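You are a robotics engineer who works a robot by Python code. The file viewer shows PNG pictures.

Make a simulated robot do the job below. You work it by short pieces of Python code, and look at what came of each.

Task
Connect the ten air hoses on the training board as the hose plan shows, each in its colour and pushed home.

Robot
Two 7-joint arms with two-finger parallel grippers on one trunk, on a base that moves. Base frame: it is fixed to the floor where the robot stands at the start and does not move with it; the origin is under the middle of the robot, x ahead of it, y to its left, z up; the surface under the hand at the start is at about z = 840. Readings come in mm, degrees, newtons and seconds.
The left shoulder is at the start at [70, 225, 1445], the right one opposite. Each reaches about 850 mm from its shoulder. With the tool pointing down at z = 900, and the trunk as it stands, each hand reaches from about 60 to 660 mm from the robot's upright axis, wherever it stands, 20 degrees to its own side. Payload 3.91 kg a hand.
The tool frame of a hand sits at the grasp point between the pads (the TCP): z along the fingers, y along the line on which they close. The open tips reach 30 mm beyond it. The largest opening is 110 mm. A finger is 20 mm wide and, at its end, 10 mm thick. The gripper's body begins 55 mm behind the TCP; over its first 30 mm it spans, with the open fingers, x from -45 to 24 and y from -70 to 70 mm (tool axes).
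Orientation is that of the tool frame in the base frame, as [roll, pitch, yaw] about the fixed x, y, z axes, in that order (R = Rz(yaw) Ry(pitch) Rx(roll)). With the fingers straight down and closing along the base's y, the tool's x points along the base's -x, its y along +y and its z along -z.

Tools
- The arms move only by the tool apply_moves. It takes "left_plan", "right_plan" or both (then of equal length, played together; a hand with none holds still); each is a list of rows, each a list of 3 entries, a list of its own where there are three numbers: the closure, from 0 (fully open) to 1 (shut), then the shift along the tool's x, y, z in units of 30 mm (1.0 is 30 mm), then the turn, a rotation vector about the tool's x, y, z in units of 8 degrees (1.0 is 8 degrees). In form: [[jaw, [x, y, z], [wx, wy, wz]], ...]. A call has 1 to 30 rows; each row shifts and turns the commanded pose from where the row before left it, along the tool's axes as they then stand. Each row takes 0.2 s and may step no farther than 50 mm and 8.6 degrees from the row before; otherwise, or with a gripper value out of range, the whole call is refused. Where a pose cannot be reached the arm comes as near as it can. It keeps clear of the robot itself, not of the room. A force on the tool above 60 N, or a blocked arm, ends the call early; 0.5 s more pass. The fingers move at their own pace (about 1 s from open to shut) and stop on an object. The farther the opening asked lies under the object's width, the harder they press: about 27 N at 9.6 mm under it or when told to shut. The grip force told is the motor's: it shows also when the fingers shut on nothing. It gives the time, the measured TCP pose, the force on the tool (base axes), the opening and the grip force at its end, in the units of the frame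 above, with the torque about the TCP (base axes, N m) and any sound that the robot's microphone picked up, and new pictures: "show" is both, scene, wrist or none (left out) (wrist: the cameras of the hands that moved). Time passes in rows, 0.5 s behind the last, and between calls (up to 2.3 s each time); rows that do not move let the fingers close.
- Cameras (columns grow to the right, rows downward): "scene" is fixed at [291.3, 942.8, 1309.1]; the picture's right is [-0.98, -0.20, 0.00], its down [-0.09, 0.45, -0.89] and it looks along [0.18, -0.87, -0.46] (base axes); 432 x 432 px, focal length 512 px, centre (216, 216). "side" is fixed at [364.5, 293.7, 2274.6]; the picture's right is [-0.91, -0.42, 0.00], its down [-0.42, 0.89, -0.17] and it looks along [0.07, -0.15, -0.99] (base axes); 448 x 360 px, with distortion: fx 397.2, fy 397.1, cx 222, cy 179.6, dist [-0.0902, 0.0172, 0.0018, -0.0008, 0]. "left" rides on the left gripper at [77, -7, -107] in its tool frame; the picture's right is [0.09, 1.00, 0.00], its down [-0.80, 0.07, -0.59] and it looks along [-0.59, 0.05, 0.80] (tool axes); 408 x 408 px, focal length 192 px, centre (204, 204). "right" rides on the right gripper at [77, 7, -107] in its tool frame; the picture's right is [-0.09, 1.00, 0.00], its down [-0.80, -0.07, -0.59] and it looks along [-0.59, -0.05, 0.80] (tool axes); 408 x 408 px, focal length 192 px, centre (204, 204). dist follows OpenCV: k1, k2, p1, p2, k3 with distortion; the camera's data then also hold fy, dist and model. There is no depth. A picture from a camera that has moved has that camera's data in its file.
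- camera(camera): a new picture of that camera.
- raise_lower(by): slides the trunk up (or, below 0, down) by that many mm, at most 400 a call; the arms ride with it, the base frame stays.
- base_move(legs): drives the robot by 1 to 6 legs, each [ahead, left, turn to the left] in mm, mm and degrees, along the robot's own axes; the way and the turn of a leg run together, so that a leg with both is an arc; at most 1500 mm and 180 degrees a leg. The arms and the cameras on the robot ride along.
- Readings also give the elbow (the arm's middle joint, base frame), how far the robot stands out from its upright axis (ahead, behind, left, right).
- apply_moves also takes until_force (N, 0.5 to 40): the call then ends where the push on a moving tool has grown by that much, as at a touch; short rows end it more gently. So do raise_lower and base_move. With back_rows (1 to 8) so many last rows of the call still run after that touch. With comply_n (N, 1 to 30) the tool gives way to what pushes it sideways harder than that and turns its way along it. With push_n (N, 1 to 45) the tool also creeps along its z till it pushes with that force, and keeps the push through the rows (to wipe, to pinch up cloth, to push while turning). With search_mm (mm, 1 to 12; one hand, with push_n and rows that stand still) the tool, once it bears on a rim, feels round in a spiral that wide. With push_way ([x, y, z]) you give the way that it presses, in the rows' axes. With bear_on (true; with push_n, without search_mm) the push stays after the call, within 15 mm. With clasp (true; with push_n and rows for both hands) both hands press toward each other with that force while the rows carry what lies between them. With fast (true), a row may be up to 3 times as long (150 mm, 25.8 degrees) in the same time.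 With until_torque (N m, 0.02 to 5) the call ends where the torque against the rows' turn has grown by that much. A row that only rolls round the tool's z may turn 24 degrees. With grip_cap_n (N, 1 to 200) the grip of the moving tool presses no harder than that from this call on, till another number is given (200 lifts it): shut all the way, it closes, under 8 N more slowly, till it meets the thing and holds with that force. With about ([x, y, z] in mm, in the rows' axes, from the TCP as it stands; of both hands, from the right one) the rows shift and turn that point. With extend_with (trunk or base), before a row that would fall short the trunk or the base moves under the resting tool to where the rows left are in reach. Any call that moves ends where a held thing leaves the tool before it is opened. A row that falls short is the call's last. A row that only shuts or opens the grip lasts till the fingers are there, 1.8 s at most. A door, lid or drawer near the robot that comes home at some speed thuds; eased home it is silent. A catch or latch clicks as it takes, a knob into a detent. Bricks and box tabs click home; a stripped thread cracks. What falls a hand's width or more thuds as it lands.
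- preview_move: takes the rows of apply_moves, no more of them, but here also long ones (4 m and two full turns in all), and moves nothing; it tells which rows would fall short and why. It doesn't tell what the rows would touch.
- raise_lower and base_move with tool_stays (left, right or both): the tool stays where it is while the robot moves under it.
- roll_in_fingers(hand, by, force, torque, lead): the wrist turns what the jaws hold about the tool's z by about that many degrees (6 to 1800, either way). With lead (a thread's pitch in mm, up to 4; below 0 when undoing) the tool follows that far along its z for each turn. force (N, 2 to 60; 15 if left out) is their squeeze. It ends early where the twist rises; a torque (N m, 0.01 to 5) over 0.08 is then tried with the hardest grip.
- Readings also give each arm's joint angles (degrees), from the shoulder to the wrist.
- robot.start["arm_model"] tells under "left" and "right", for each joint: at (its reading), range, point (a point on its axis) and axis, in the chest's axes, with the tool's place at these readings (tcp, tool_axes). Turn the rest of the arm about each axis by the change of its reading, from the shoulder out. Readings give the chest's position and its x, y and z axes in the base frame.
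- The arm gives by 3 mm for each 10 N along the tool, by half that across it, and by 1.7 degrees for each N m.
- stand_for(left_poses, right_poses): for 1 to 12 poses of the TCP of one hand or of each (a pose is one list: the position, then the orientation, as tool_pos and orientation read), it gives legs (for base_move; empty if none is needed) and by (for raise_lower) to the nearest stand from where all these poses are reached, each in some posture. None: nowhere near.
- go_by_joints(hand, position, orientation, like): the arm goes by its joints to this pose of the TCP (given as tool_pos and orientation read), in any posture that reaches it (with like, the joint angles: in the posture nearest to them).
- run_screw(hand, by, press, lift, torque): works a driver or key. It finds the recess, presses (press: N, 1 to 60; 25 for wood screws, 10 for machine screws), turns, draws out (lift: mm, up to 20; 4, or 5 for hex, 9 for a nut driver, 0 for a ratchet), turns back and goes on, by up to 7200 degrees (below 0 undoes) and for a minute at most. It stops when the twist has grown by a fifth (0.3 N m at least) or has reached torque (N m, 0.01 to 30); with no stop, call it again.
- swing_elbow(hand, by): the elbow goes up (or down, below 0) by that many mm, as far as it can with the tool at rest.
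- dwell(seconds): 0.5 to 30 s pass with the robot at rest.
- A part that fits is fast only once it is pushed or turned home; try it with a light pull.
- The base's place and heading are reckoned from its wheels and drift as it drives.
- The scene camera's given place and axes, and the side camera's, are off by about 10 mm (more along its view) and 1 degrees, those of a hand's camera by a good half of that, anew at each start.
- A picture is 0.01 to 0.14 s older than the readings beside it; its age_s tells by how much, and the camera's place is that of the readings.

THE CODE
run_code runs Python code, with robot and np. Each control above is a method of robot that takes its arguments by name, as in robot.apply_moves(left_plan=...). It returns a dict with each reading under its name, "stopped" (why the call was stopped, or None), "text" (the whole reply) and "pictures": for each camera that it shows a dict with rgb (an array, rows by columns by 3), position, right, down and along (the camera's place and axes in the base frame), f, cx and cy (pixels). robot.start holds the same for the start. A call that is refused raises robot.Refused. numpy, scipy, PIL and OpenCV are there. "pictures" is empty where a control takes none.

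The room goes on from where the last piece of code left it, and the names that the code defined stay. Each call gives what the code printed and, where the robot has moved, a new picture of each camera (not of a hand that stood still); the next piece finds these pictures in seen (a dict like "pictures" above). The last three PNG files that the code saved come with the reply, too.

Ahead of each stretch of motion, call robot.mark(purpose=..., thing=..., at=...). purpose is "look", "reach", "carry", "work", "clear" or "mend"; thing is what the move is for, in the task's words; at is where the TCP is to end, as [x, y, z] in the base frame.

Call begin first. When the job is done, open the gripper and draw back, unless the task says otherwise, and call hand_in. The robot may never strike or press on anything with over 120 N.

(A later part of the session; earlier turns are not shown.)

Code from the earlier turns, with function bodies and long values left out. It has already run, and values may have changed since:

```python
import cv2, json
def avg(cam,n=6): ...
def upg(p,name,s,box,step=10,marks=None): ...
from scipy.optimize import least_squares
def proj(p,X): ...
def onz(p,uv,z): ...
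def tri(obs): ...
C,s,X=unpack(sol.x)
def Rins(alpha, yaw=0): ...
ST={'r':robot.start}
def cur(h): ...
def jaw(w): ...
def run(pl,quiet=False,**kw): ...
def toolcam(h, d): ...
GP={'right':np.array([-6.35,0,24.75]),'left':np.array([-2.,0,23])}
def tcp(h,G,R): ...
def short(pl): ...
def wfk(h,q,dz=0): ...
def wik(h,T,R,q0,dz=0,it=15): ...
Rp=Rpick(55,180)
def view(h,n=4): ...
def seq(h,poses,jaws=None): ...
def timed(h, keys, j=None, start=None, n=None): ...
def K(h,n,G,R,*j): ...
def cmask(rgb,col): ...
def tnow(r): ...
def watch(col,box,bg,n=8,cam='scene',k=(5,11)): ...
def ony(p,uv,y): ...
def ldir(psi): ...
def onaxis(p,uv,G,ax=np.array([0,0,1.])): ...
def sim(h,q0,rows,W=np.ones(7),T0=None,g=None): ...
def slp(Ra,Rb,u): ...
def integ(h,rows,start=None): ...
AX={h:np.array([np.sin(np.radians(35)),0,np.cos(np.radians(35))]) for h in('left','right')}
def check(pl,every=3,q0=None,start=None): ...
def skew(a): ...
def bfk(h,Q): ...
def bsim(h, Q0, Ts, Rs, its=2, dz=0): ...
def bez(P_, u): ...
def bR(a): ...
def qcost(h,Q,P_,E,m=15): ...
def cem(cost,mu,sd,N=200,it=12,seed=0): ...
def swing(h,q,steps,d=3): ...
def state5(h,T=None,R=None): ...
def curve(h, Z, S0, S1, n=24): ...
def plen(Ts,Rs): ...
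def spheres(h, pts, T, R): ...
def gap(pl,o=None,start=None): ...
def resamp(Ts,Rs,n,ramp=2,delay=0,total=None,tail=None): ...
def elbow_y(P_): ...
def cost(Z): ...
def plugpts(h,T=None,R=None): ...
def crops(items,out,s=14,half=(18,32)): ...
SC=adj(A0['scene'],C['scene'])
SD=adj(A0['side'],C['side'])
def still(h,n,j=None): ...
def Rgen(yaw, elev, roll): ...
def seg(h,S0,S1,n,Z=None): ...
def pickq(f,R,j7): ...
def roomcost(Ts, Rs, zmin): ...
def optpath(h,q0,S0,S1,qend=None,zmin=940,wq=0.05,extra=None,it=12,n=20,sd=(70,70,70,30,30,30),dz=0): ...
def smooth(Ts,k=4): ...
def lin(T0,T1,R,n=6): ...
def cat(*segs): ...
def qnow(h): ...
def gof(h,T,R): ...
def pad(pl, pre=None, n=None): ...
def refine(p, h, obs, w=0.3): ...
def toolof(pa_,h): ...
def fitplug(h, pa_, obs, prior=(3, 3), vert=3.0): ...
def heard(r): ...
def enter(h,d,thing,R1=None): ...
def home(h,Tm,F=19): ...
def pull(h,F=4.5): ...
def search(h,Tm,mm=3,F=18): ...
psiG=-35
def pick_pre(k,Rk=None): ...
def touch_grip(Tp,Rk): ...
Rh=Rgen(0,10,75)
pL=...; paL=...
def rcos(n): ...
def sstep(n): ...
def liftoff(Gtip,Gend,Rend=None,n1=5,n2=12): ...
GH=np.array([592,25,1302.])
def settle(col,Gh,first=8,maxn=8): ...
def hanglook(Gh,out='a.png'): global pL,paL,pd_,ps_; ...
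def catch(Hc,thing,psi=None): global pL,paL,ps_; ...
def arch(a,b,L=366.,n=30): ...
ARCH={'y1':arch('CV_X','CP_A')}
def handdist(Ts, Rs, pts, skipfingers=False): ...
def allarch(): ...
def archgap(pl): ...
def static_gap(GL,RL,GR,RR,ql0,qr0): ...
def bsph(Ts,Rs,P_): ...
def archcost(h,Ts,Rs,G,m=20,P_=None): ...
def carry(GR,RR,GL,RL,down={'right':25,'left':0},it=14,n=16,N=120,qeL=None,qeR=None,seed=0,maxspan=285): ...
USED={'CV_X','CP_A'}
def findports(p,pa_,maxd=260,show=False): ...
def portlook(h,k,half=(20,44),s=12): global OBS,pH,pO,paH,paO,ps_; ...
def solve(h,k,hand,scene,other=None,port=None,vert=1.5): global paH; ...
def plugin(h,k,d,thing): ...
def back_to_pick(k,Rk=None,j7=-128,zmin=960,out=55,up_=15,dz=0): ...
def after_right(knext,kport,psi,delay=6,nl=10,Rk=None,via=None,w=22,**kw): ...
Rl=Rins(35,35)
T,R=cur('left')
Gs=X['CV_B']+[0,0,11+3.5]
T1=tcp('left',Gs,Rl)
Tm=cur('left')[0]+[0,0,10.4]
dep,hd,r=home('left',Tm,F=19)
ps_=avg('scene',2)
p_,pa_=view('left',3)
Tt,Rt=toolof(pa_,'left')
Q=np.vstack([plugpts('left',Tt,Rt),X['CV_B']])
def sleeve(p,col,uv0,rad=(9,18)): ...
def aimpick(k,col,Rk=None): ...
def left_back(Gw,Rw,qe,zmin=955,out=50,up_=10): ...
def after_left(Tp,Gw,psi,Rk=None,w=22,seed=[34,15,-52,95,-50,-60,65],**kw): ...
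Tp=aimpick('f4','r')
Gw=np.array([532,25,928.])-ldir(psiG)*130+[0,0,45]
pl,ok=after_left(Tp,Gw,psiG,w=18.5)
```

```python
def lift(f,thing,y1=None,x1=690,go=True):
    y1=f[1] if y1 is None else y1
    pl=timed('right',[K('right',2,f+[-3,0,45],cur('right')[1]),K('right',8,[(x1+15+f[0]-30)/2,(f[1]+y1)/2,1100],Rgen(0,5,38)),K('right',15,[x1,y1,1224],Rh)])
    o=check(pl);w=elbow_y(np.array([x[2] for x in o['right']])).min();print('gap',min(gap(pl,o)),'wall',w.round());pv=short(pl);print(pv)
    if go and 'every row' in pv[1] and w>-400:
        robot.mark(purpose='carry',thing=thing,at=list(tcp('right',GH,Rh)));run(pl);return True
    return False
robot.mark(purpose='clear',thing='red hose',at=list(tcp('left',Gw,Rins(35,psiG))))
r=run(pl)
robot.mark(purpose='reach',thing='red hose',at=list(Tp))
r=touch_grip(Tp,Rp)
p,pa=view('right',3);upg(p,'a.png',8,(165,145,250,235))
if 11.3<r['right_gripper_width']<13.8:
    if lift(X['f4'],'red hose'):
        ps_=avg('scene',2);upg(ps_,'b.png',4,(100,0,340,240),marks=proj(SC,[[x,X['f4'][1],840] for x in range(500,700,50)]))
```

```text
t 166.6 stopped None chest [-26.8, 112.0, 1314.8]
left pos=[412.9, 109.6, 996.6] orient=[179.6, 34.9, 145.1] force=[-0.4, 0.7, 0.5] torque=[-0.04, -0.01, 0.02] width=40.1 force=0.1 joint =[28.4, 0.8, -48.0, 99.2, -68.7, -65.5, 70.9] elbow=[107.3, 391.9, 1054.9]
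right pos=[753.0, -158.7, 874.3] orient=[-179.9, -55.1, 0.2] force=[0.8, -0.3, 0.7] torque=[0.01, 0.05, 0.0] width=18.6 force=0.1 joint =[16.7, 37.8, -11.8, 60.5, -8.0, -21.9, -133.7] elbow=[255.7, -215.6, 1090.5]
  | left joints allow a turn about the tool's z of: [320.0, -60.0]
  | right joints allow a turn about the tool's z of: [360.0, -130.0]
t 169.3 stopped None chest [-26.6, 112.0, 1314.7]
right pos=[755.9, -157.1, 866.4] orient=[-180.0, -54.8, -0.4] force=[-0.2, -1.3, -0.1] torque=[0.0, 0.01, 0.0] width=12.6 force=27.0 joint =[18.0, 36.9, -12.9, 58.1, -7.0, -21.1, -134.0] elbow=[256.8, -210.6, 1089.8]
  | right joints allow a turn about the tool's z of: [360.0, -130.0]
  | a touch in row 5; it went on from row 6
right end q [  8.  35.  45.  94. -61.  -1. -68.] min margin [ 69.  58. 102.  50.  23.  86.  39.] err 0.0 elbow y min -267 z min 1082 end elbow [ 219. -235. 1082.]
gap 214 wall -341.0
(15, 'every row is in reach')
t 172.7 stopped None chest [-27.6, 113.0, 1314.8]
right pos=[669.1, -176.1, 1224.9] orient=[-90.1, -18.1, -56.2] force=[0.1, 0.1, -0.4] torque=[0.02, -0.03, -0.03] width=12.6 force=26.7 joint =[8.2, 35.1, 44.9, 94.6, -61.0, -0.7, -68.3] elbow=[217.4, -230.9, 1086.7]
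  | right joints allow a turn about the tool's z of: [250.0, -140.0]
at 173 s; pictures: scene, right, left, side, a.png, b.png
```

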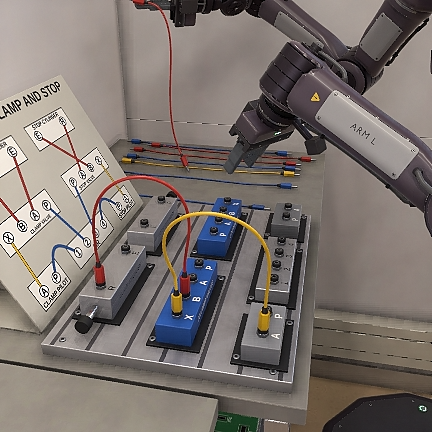

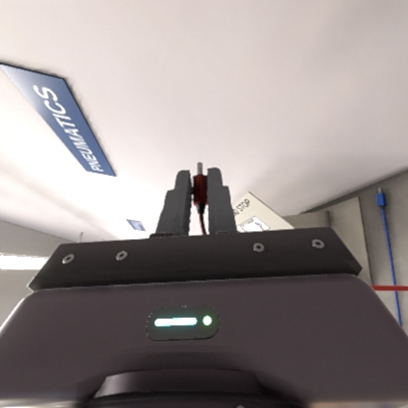

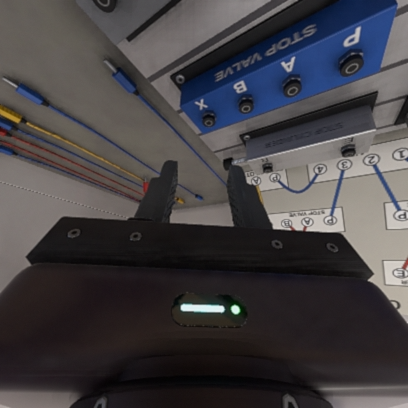

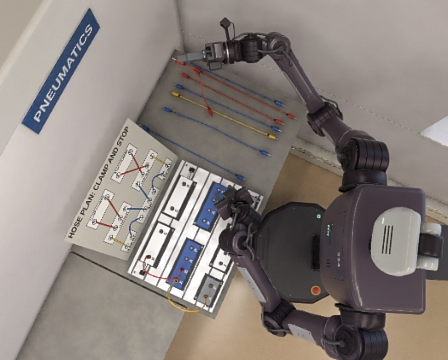

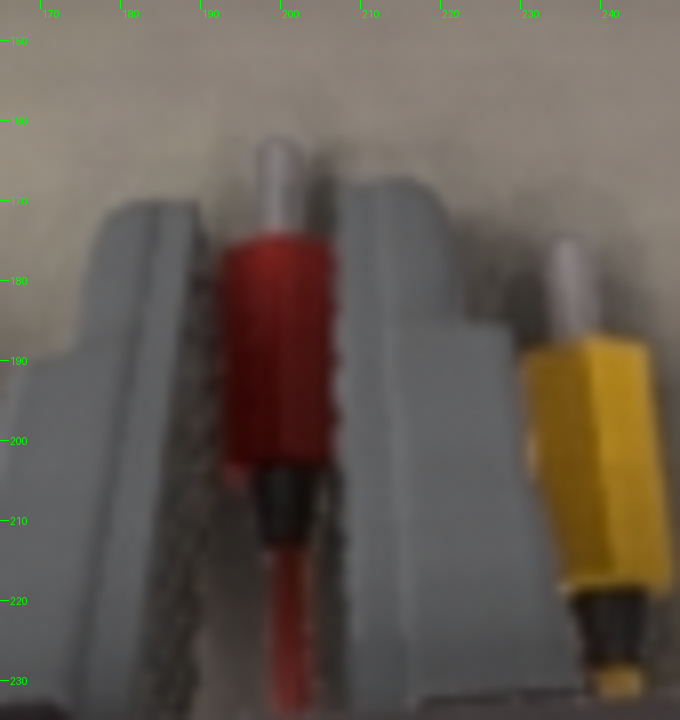

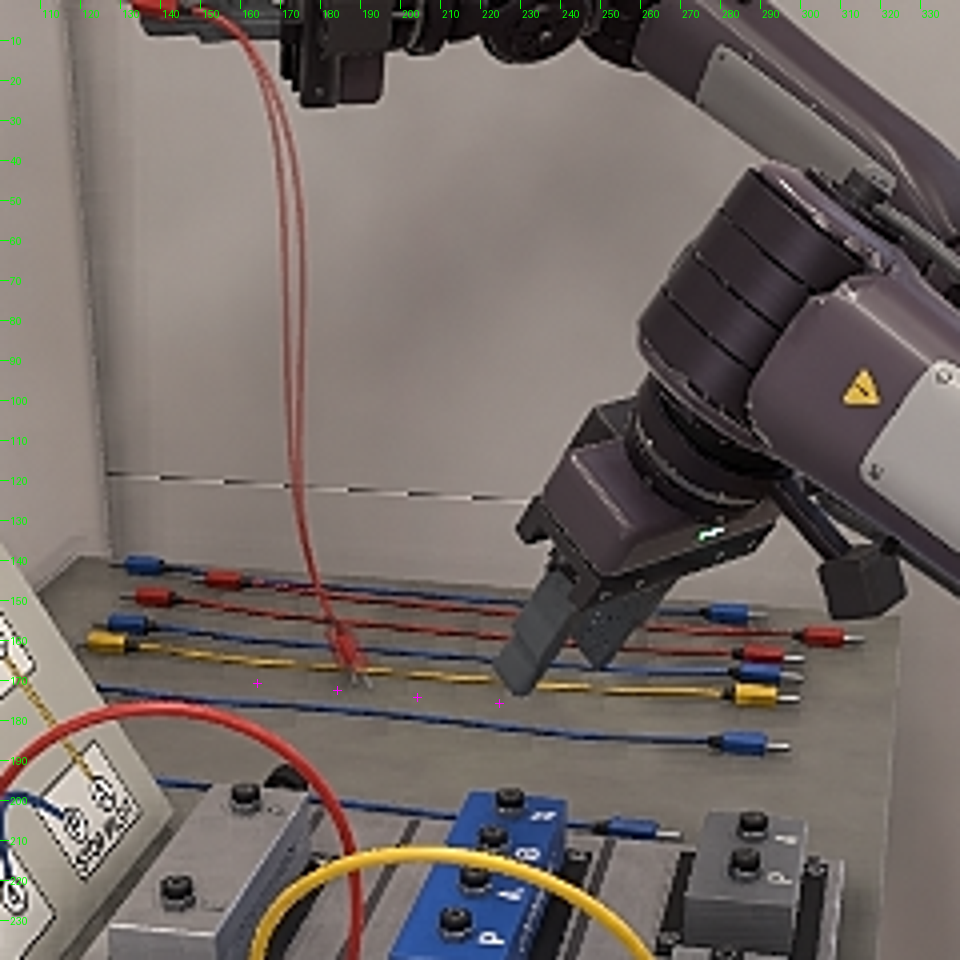

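```python
def tohang(Gtip,col,GH_=None,n2=12,Rend=None):
    GH_=GH if GH_ is None else GH_
    pl=liftoff(Gtip,GH_,Rh if Rend is None else Rend,n2=n2);o=check(pl);print('gap',min(gap(pl,o)),'wall',elbow_y(np.array([x[2] for x in o['right']])).min().round());pv=short(pl);print(pv)
    if 'every row' in pv[1]:
        run(pl);Gh=GH_+[-60,2,-374];settle(col,Gh);hanglook(Gh)
        for nm,c in(('scene',SC),('side',SD),('left',paL)): print(nm,proj(c,Gh)[0].round(1))
tohang(onz(SC,(190.5,171),841),'r')
```

```text
right end q [  9.  26.  31. 131. -57. -28. -47.] min margin [ 71.  49.  95.  13.  18.  87. 104.] err 0.0 elbow y min -242 z min 1055 end elbow [ 214. -189. 1055.]
gap 216 wall -316.0
(17, 'every row is in reach')
t 178.4 stopped None chest [-26.4, 113.4, 1314.2]
right pos=[575.8, 5.2, 1304.7] orient=[-90.2, -18.1, -56.2] force=[0.5, 0.2, 0.2] torque=[-0.02, -0.01, 0.0] width=12.5 force=26.8 joint =[8.9, 26.7, 31.2, 130.8, -56.2, -27.4, -47.4] elbow=[212.7, -188.7, 1053.9]
  | right joints allow a turn about the tool's z of: [230.0, -140.0]
t 186.6 motion 11.8
t 192.6 motion 4.2
scene [192.1 168.9]
side [204.4 162.1]
left [198.3 187.6]
at 195 s; pictures: scene, right, side, a.png
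```

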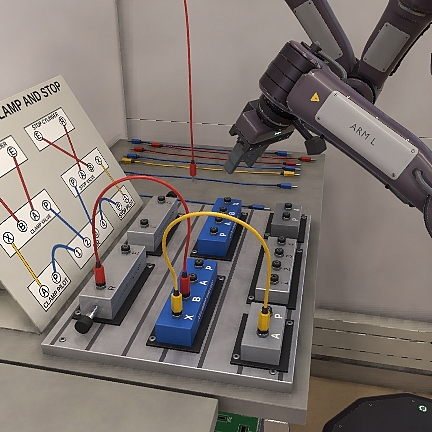

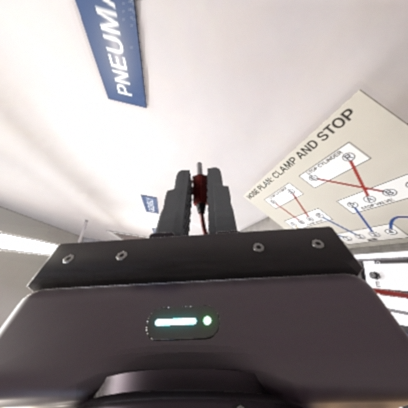

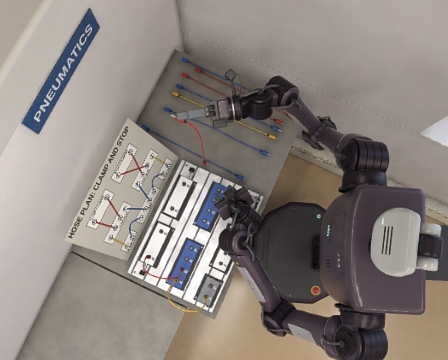

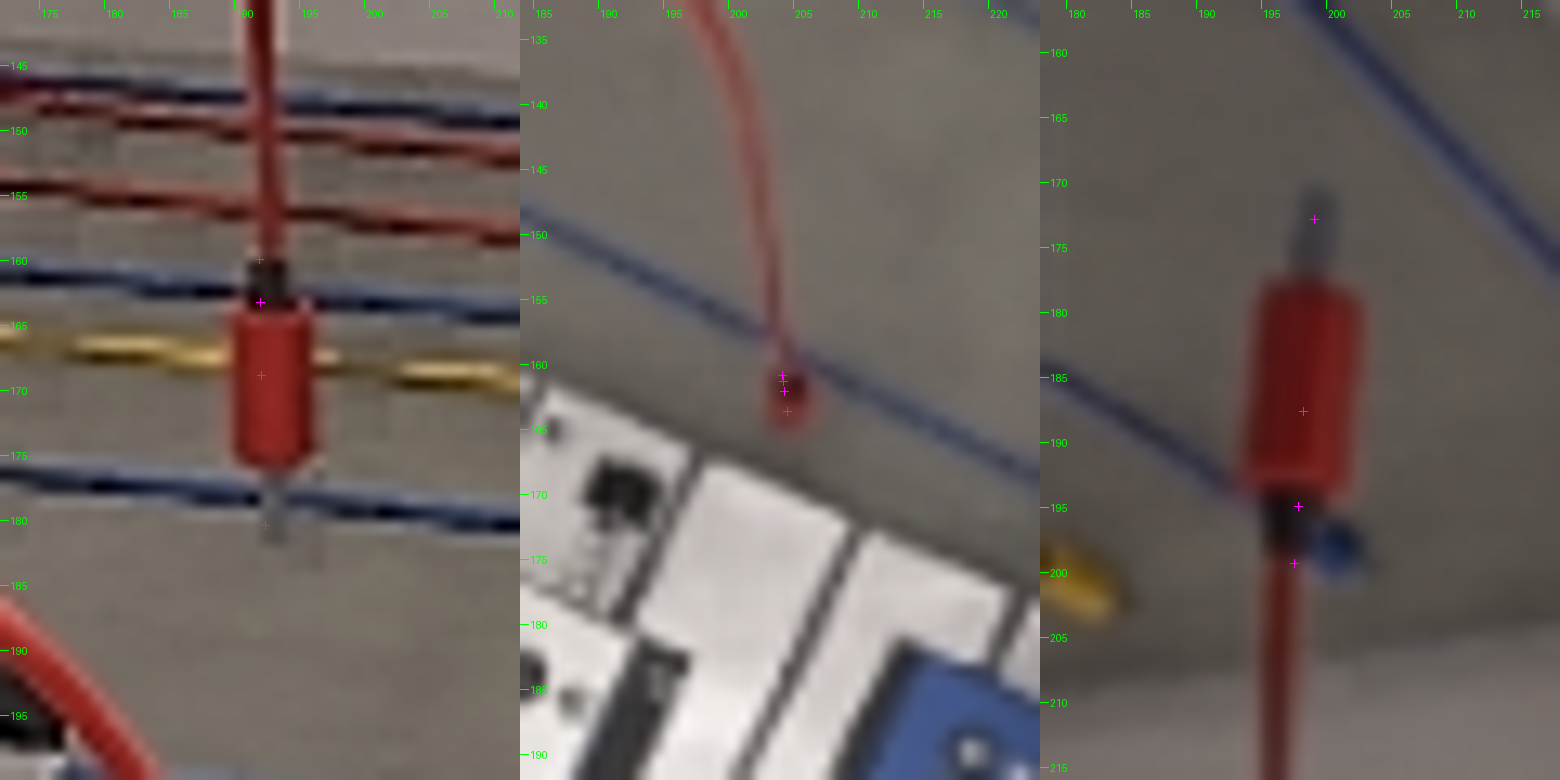

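```python
def catch2(uS,uD,uL,thing,psi=None):
    global paL,pL,ps_
    psi=psiG if psi is None else psi;Rg=Rins(35,psi)
    ob=findports(pL,paL)
    if ob: paL,dd=refine(pL,'left',ob);print('refined',list(ob),dd)
    obs=[(c,u) for c,u in((SC,uS),(SD,uD),(paL,uL)) if u is not None]
    s_=least_squares(lambda G:np.concatenate([(proj(c,G)[0]-u)/(0.6 if c is SD else 0.3) for c,u in obs]),tri(obs));Hc=s_.x
    Tt,Rt=toolof(paL,'left');off=cur('left')[0]-Tt;print('plug',Hc,s_.fun.round(1),'reading - sight',off)
    catch(Hc+off,thing,psi)
catch2((193.0,170.2),(204.8,162.3),(198.0,186.0),'red hose')
pl=carry(X['CC_E']+[0,0,44],Rins(35,80),np.array([365,350,990.]),Rins(35,25))
```

```text
refined ['SV_A', 'SV_B', 'SV_P', 'SV_X'] [ 0.17  0.36  0.4  -0.04 -0.04  0.09]
plug [530.33  27.55 926.28] [-0.3 -1.1 -0.1  0.4  0.  -0.8] reading - sight [ 0.81 -1.14  0.58]
left end q [ 43. -12. -60.  64. -41. -50.  53.] min margin [ 96.  11.  87.  48.  21.  52. 105.] err 0.0 elbow y min 342 z min 1062 end elbow [ 179.  342. 1109.]
143 (9, 'every row is in reach')
t 200.8 stopped None chest [-26.3, 112.9, 1314.2]
left pos=[515.7, 36.9, 944.3] orient=[-179.8, 34.9, 145.0] force=[-0.2, 0.2, -0.3] torque=[-0.01, 0.02, 0.03] width=12.1 force=26.9 joint =[42.6, -11.9, -60.2, 64.2, -40.6, -50.6, 52.9] elbow=[176.0, 344.0, 1105.4]
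  | left joints allow a turn about the tool's z of: [200.0, -10.0]
plug in hand by sight [-7.18  0.03 24.89]
cost 172.0 [117.  -4. -31. -19. -17.   8.  54. 113. -59.  11.  -5.  23.  -9.  17. 140. -23. -20.   3. -93. -57. -20.   3.  -9.   7.]
right [[609, 42, 1279], [646, 122, 1187], [644, 209, 1102], [621, 272, 1040], [589, 304, 995], [569, 307, 961]]
left [[519, 46, 949], [465, 114, 1001], [408, 175, 1002], [372, 232, 989], [359, 300, 983], [365, 350, 990]]
right end q [ 33. -12.  12.  68. -69. -73.   4.] min margin [ 75.   9. 117.  14.   9.  38. 121.] err 0.0 elbow y min -191 z min 1054 end elbow [ 259.   37. 1077.]
left end q [ 10.  31. -45. 129.  -1. -92.  58.] min margin [76. 13. 74. 15. 44. 22. 95.] err 0.0 elbow y min 352 z min 1057 end elbow [ -30.  501. 1057.]
hose span (of 325) [316, 256, 214, 220, 233, 238, 231, 215, 210]
gap [144, 148, 154, 141, 140, 130, 121, 116, 110, 106, 105, 107, 110, 117, 125, 125, 123, 125]
right to arches [426, 412, 387, 351, 313, 275, 239, 207, 178, 153, 131, 113, 100, 92, 88, 88, 88, 88] tip 95
left to arches [236, 228, 219, 201, 188, 178, 168, 162, 159, 156, 146, 131, 114, 95, 74, 62, 54, 53] tip 89
(18, 'every row is in reach')
at 205 s; pictures: scene, left, side, a.png
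```

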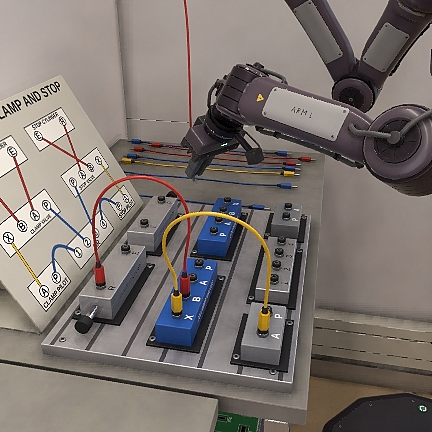

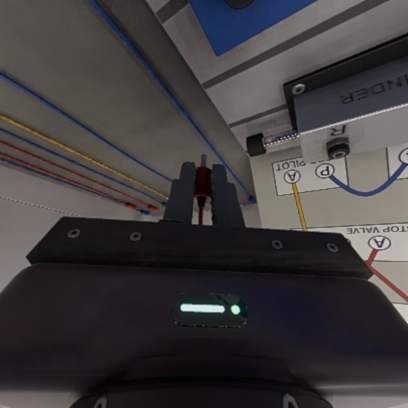

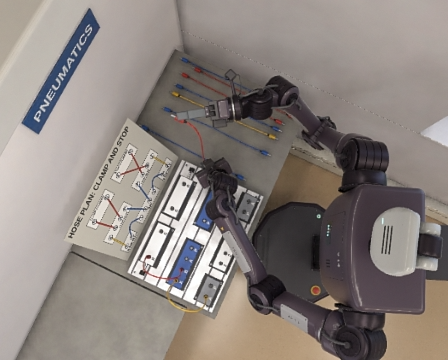

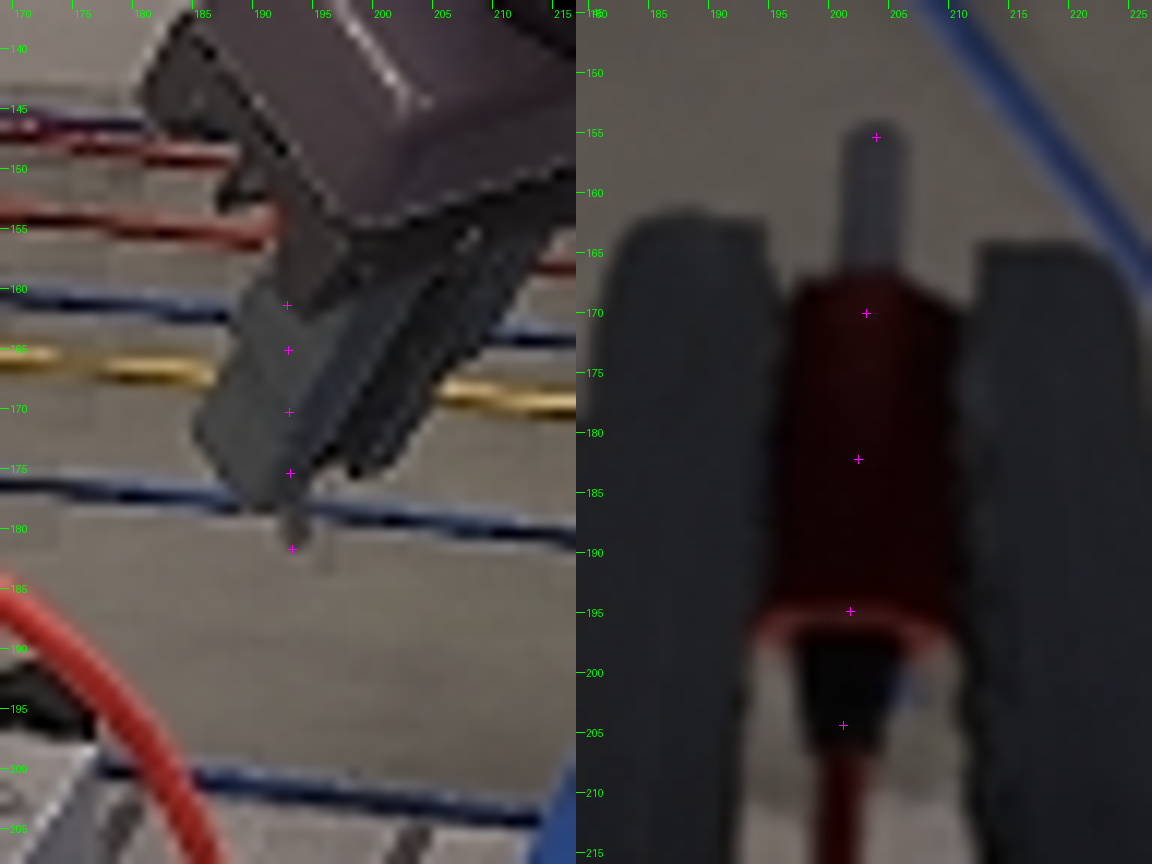

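```python
def docarry(pl,thing,h,k):
    robot.mark(purpose='carry',thing=thing,at=list(integ(h,pl[h+'_plan'])[-1][0]));r=run(pl);portlook(h,k);return r
r=docarry(pl,'red hose','right','CC_E')
```

```text
t 209.6 stopped None chest [-28.7, 115.4, 1313.7]
right pos=[562.6, 286.5, 966.6] orient=[179.6, 35.2, -100.0] force=[-0.2, 0.1, -0.3] torque=[0.01, 0.01, 0.01] width=12.5 force=26.9 joint =[33.0, -11.0, 12.0, 67.7, -70.8, -72.5, 5.6] elbow=[259.7, 37.0, 1078.7]
left pos=[345.8, 341.1, 1009.9] orient=[-179.8, 35.1, -154.7] force=[0.1, -0.4, 0.2] torque=[0.01, 0.0, -0.01] width=12.1 force=27.1 joint =[11.8, 30.8, -46.9, 128.6, -0.2, -93.1, 58.7] elbow=[-27.8, 507.2, 1060.3]
  | left joints allow a turn about the tool's z of: [270.0, -150.0]
  | right joints allow a turn about the tool's z of: [10.0, -280.0]
CV_P 0.68 [337.2 119. ] [-0.2  2.7] | SC_E 0.75 [145.7  45.1] [2.3 7. ] | 
refined [-0.48 -1.51 -1.41  0.15 -0.12  0.07] {'CV_P': [-0.1, 0.2], 'SC_E': [-0.0, -0.4]}
scene tip,centre,back,boot,port [[126.3, 236.1], [125.0, 221.7], [124.3, 214.7], [123.8, 210.0], [125.5, 246.5]]
right tip,centre,back,boot,port [[199.0, 163.5], [200.4, 190.0], [201.1, 203.7], [201.7, 213.2], [195.5, 146.6]]
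left tip,centre,back,boot,port [[126.7, 181.0], [124.0, 194.6], [122.7, 201.4], [121.8, 206.0], [128.9, 172.1]]
at 210 s; pictures: scene, right, left, side, a.png
```

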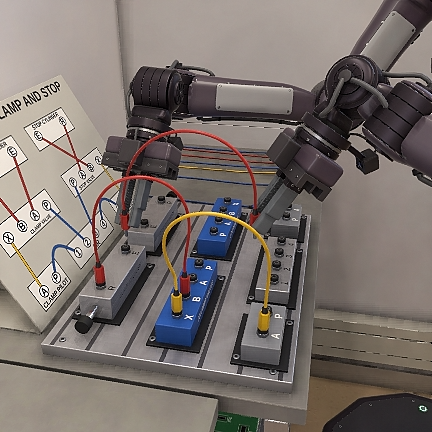

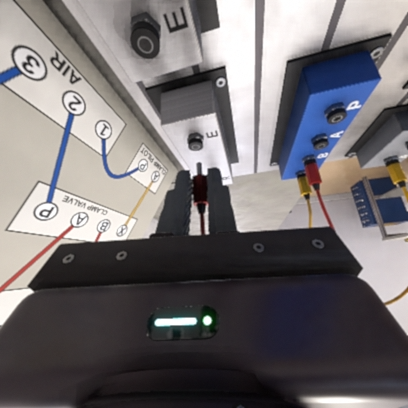

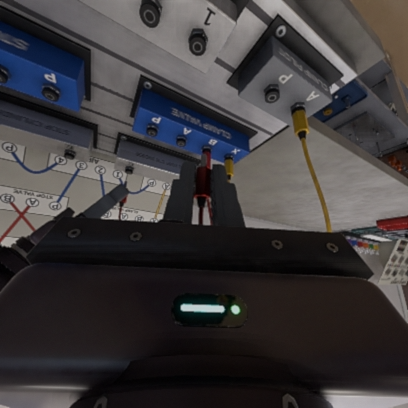

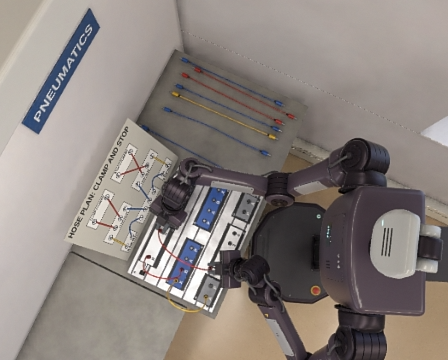

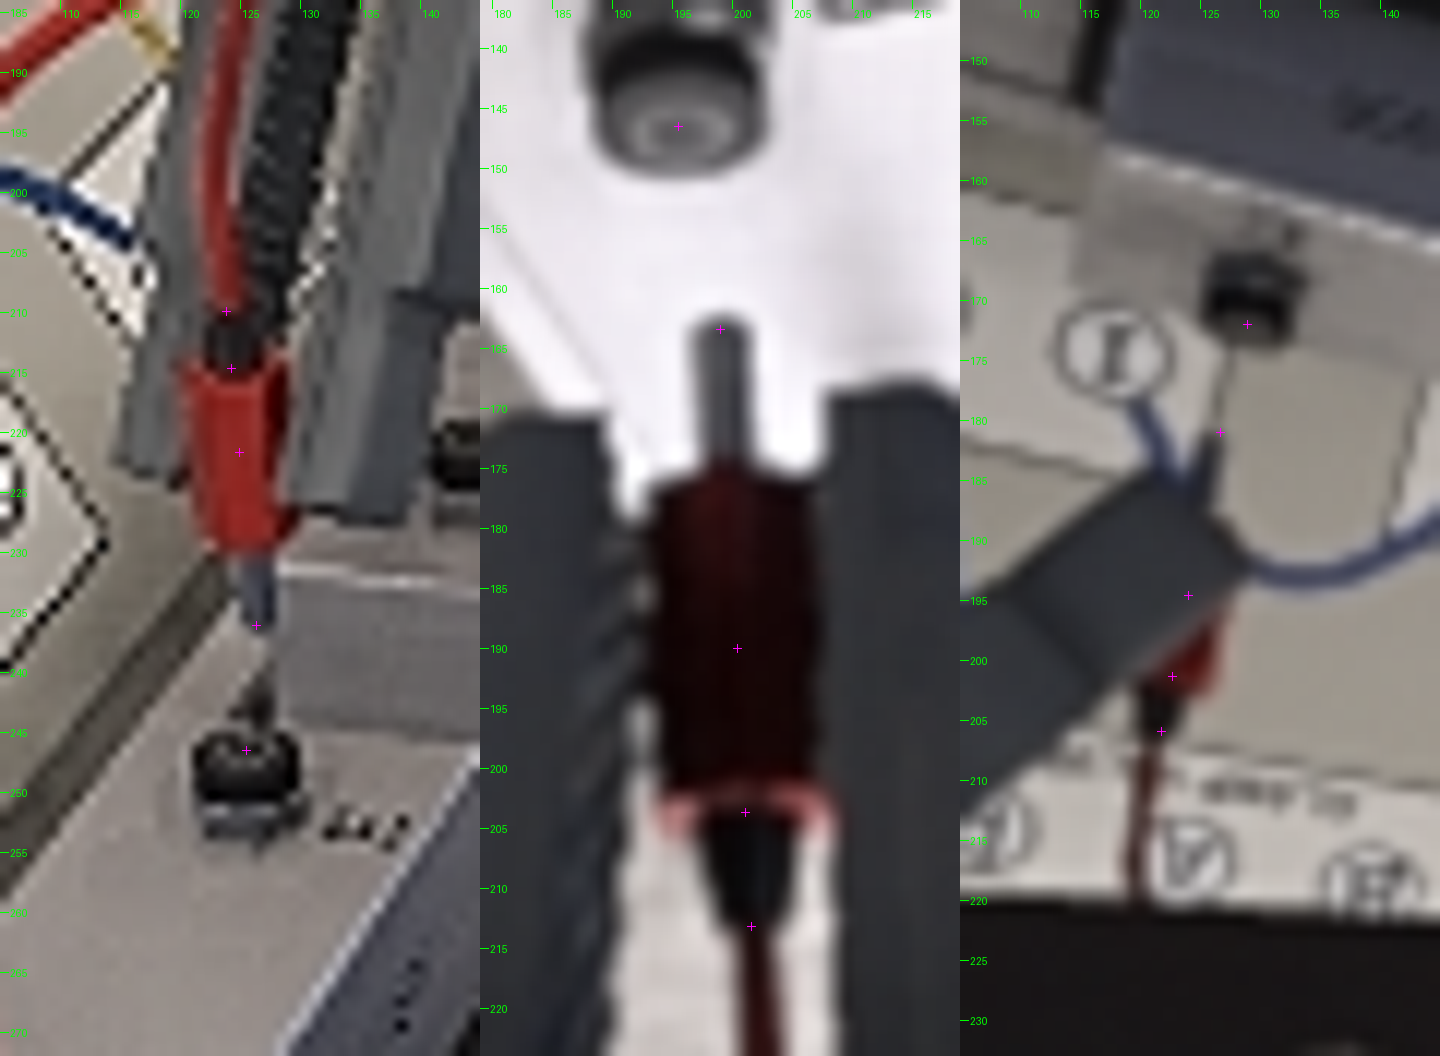

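```python
def solve(h,k,hand,scene,other=None,port=None,vert=1.5):
    global paH
    ob=dict(OBS)
    if port is not None: ob[k]=np.array(port)
    paH,dd=refine(pH,h,ob)
    o=[(paH,25.5,hand[0],.4),(paH,-12.6,hand[1],.6)]
    if scene[0] is not None: o.append((SC,25.2,scene[0],.5))
    if scene[1] is not None: o.append((SC,-12,scene[1],.4))
    if other:
        for s_,uv in other: o.append((paO,s_,uv,.6))
    tip,z,Tt,Rt=fitplug(h,paH,o,vert=vert);d=X[k]-tip
    ax=Rt@np.array([np.sin(np.radians(35+z[2])),0,np.cos(np.radians(35+z[2]))])
    print('to mouth',d,'axis',ax.round(3),'tool by sight - reading',Tt-cur(h)[0]);return d
def pull(h,F=4.5):
    T,R=cur(h);f0=ST['r'][h+'_force'][2];Ft=F+max(0,f0)
    r=run(seq(h,[(T+[0,0,z],R) for z in np.arange(1.5,9+max(0,f0)*0.9,1.5)]),quiet=True,until_force=Ft);up_=cur(h)[0][2]-T[2]
    print('pull: rose',round(up_,1),'force',r[h+'_force'],heard(r),(r['stopped'] or 'NOT STOPPED')[:18]);return up_,r['stopped'] or r[h+'_force'][2]<-3
d=solve('right','CC_E',[(199.1,162.6),(201.0,204.2)],[(126.6,236.0),(124.5,214.3)],[(25,(126.0,181.3))],port=(195.2,146.7))
ok=plugin('right','CC_E',d,'red hose')
if ok: pl,ok2=after_right('f3','CV_A',35)
```

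```text
plug in hand [-6.99 25.32 -0.   -0.    0.  ] res [-0.4  0.2  0.1  0.2  0.2 -0.3  0.3  0.2  0.4 -0.6]
to mouth [  2.8    1.8  -18.62] axis [-0.01  0.   -1.  ] tool by sight - reading [-0.17 -1.55 -0.74]
enter: depth 6.8 force [0.5, -1.1, 0.1] [] stopped in row 9 (
press: depth 12.0 force [-1.4, -0.6, 2.3] ['heard: snap'] stopped in row 7 (
pull: rose 0.3 force [2.9, -0.7, -2.1] [] stopped in row 4 (
OK ['heard: snap']
cost 684.0 [-32. -16. -11.  28. -47.  -4. -80. -40.  75.  16.   7.  43.] want [   3.   42.   -4.   89.  -11.  -39. -127.]
[[567, 303, 933], [566, 249, 975], [574, 182, 973], [585, 106, 977], [606, 29, 980], [643, -45, 972], [699, -107, 941], [746, -118, 879]]
right end q [  11.   38.  -10.   74.   -6.  -31. -132.] min margin [ 66.   6. 122.  40.   0.  32.  40.] err 0.0 elbow y min -251 z min 1025 end elbow [ 232. -222. 1083.]
left end q [ 25.  22. -53. 105.   2. -90.  67.] min margin [ 78.  44.  94.  15.  82.  21. 105.] err 0.0 elbow y min 483 z min 1056 end elbow [  49.  484. 1061.]
hose span (of 325) [221, 213, 219, 234, 251, 282, 326, 377, 433, 487, 531, 549]
gap [123, 126, 125, 125, 130, 140, 149, 160, 173, 191, 204, 213, 226, 242, 260, 278, 296, 313, 329, 338, 337, 342, 345] wall -325.0
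right to arches [85, 92, 108, 129, 148, 168, 190, 213, 236, 260, 284, 308, 330, 348, 366, 385, 403, 420, 435, 447, 454, 457, 459] tip 95
left to arches [56, 56, 56, 56, 56, 56, 53, 50, 47, 41, 31, 23, 20, 19, 18, 18, 18, 18, 18, 18, 18, 18, 18] tip 40
(23, 'every row is in reach')
at 215 s; pictures: scene, right, side, a.png
```

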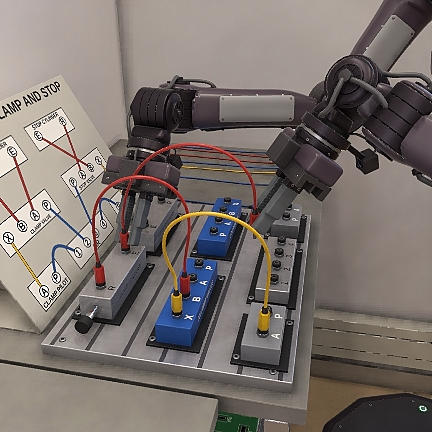

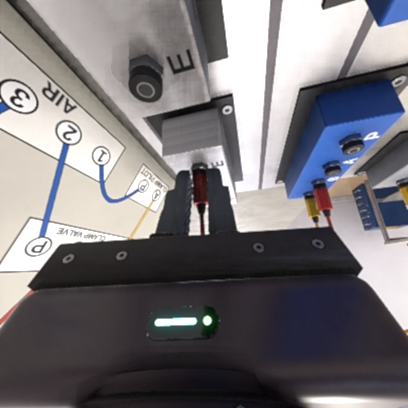

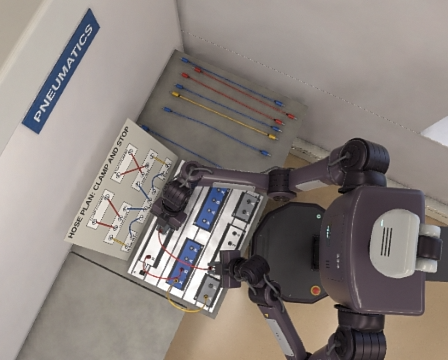

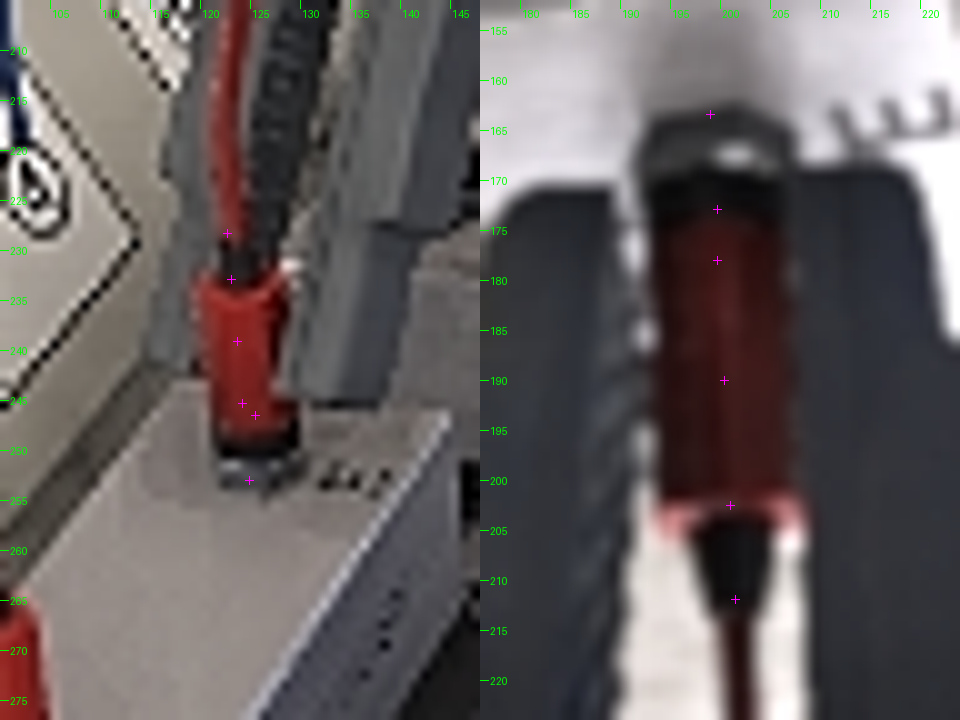

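```python
r=docarry(pl,'red hose','left','CV_A')
```

```text
t 222.3 stopped None chest [-27.6, 113.3, 1314.8]
right pos=[730.6, -119.6, 897.6] orient=[-180.0, -54.6, 0.0] force=[-0.7, 0.0, 0.6] torque=[-0.01, 0.0, -0.01] width=21.6 force=0.1 joint =[24.1, 54.6, -43.3, 73.5, -4.1, -29.0, -103.5] elbow=[271.8, -266.6, 1154.2]
left pos=[433.4, 344.4, 963.6] orient=[179.9, 34.9, -145.1] force=[0.3, -1.0, -0.2] torque=[0.03, 0.01, -0.01] width=12.1 force=26.7 joint =[24.8, 21.7, -53.3, 105.4, 2.2, -89.6, 66.1] elbow=[48.9, 483.4, 1061.5]
  | left joints allow a turn about the tool's z of: [310.0, -170.0]
  | right joints allow a turn about the tool's z of: [270.0, -120.0]
CP_P 0.73 [387.8  77.9] [-2.9  3. ] | CV_A 0.74 [206.1 138. ] [-0.   2.1] | CV_P 0.83 [166.3 115.5] [0.7 2.8] | 
refined [-0.06 -0.68 -1.39  0.17 -0.01  0.09] {'CP_P': [0.2, 0.2], 'CV_A': [-0.0, -0.2], 'CV_P': [-0.3, -0.3]}
scene tip,centre,back,boot,port [[193.0, 263.3], [192.6, 248.1], [192.4, 240.7], [192.3, 235.7], [192.3, 275.4]]
left tip,centre,back,boot,port [[204.0, 155.5], [202.5, 182.3], [201.8, 196.1], [201.3, 205.7], [206.1, 137.9]]
at 222 s; pictures: scene, right, left, side, a.png
```

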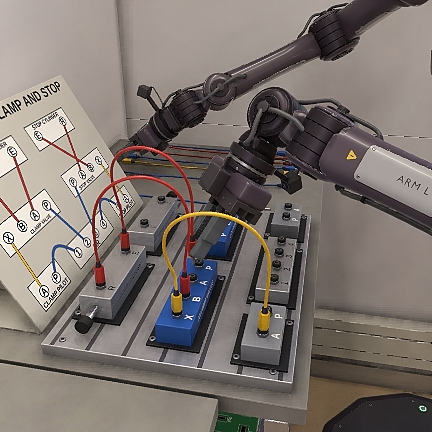

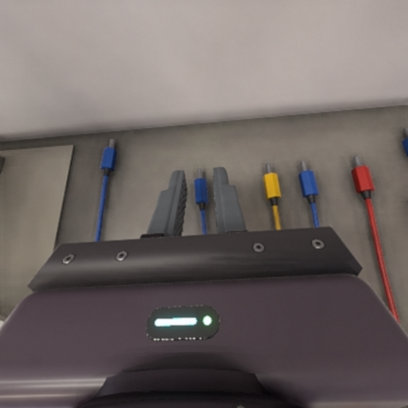

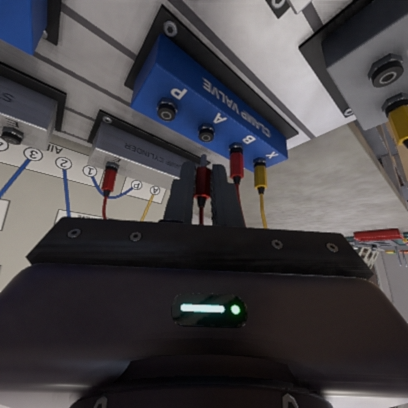

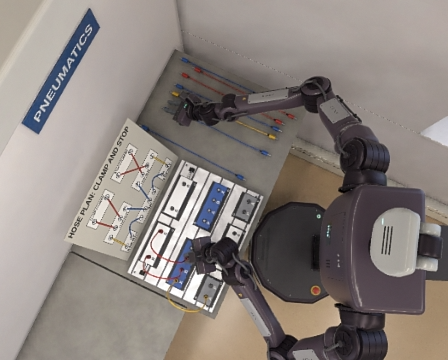

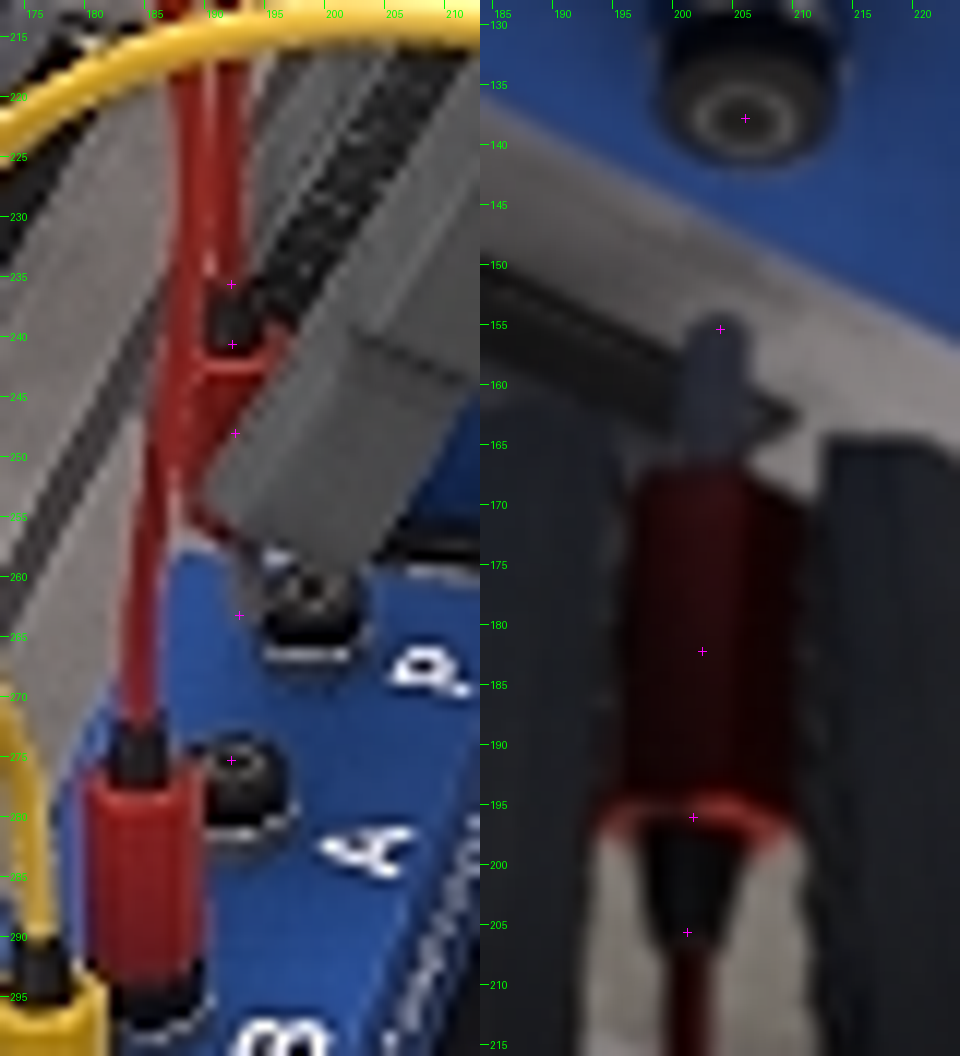

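```python
def plugin(h,k,d,thing):
    Tm,dep=enter(h,d,thing);hd=[]
    if dep<5:
        r=search(h,Tm);hd=heard(r);dep=Tm[2]-cur(h)[0][2]
    if not hd and dep>=5: dep,hd,r=home(h,Tm,20)
    ok=False
    if hd:
        u,st=pull(h);ok=bool(st) and u<2.5
    print('OK' if ok else 'NOT OK',hd);ST['Tm']=Tm
    if ok: USED.add(k)
    ps_=avg('scene',2);p_,pa_=view(h,3);Tt,Rt=toolof(pa_,h);Q=np.vstack([plugpts(h,Tt,Rt),X[k]]);crops([(ps_,SC,Q),(p_,pa_,Q)],'a.png',s=10,half=(24,36));return ok
d=solve('left','CV_A',[(203.9,154.4),(201.6,197.6)],[(193.7,263.4),(192.5,240.5)],vert=2)
ok=plugin('left','CV_A',d,'red hose')
if ok:
    ARCH['r2']=arch('CV_A','CC_E');Tp=aimpick('f3','b');pl,ok2=after_left(Tp,Gw,psiG,w=22)
    t,R_=integ('right',pl['right_plan'])[-1];q1=sim('right',qnow('right'),pl['right_plan'])[-1][0];f=X['f3']
    for roll,r2 in((75,38),(85,55)):
        Rh_=Rgen(0,10,roll);plx=timed('right',[K('right',2,f+[-3,0,45],Rp),K('right',8,[715,f[1],1100],Rgen(0,5,r2)),K('right',15,[690,f[1],1224],Rh_),K('right',30,GH,Rh_)],start=(t,R_))
        o=sim('right',q1,plx['right_plan']);print(o[14][0].round(),o[-1][0].round(),elbow_y(np.array([x[2] for x in o])).min())
```

```text
plug in hand [-4.8  25.05  1.38 -0.06 -0.  ] res [ 0.3  0.4  0.1 -0.9 -0.2 -0.7 -0.1  0.1]
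to mouth [  1.74   2.68 -19.71] axis [-0.02 -0.01 -1.  ] tool by sight - reading [-0.83 -1.3  -0.47]
enter: depth 8.7 force [-0.6, -0.2, -1.9] [] stopped in row 10 
press: depth 14.0 force [-3.3, -0.4, 0.9] ['heard: snap'] stopped in row 6 (
pull: rose 0.2 force [-1.0, -1.2, -1.9] [] stopped in row 4 (
OK ['heard: snap']
plug seen [ 758.79 -118.02  846.  ] was [ 757.89 -117.68  846.  ] size [11.75 23.  ]
cost 66.0 [ 39. -55.  25.   4. -12.  -1.  47.  67. -20. -13. -24.  -7.]
[[444, 354, 925], [435, 314, 968], [450, 264, 973], [458, 230, 971], [454, 193, 966], [437, 135, 968], [426, 100, 973]]
left end q [ 29.   3. -50.  99. -67. -63.  72.] min margin [ 90.  26.  80.  32.  17.  23. 100.] err 0.0 elbow y min 400 z min 1059 end elbow [ 107.  400. 1059.]
right end q [  26.   50.  -45.   66.   -1.  -26. -106.] min margin [ 90.  73. 102.  64.  80.  86.  66.] err 0.0 elbow y min -268 z min 1137 end elbow [ 282. -249. 1137.]
hose span (of 325) [548, 552, 505, 470, 448, 424, 402]
gap 202
left to arches [-7, -2, 11, 24, 48, 60, 59, 61, 68, 82, 103, 128, 150, 161] tip 11
(14, 'every row is in reach')
[ 10. 105. -42. 102.  35.   6.  -9.] [ 16. 118. -33. 133.  26. -20.  -8.] -417.3761950459419
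STEP TOO BIG right 38.6 10.84
[ -3. 104. -34.  99.  45.   7.  -1.] [  4. 120. -31. 131.  42. -19.  -5.] -413.6518822215226
at 228 s; pictures: scene, left, side, a.png, b.png
```

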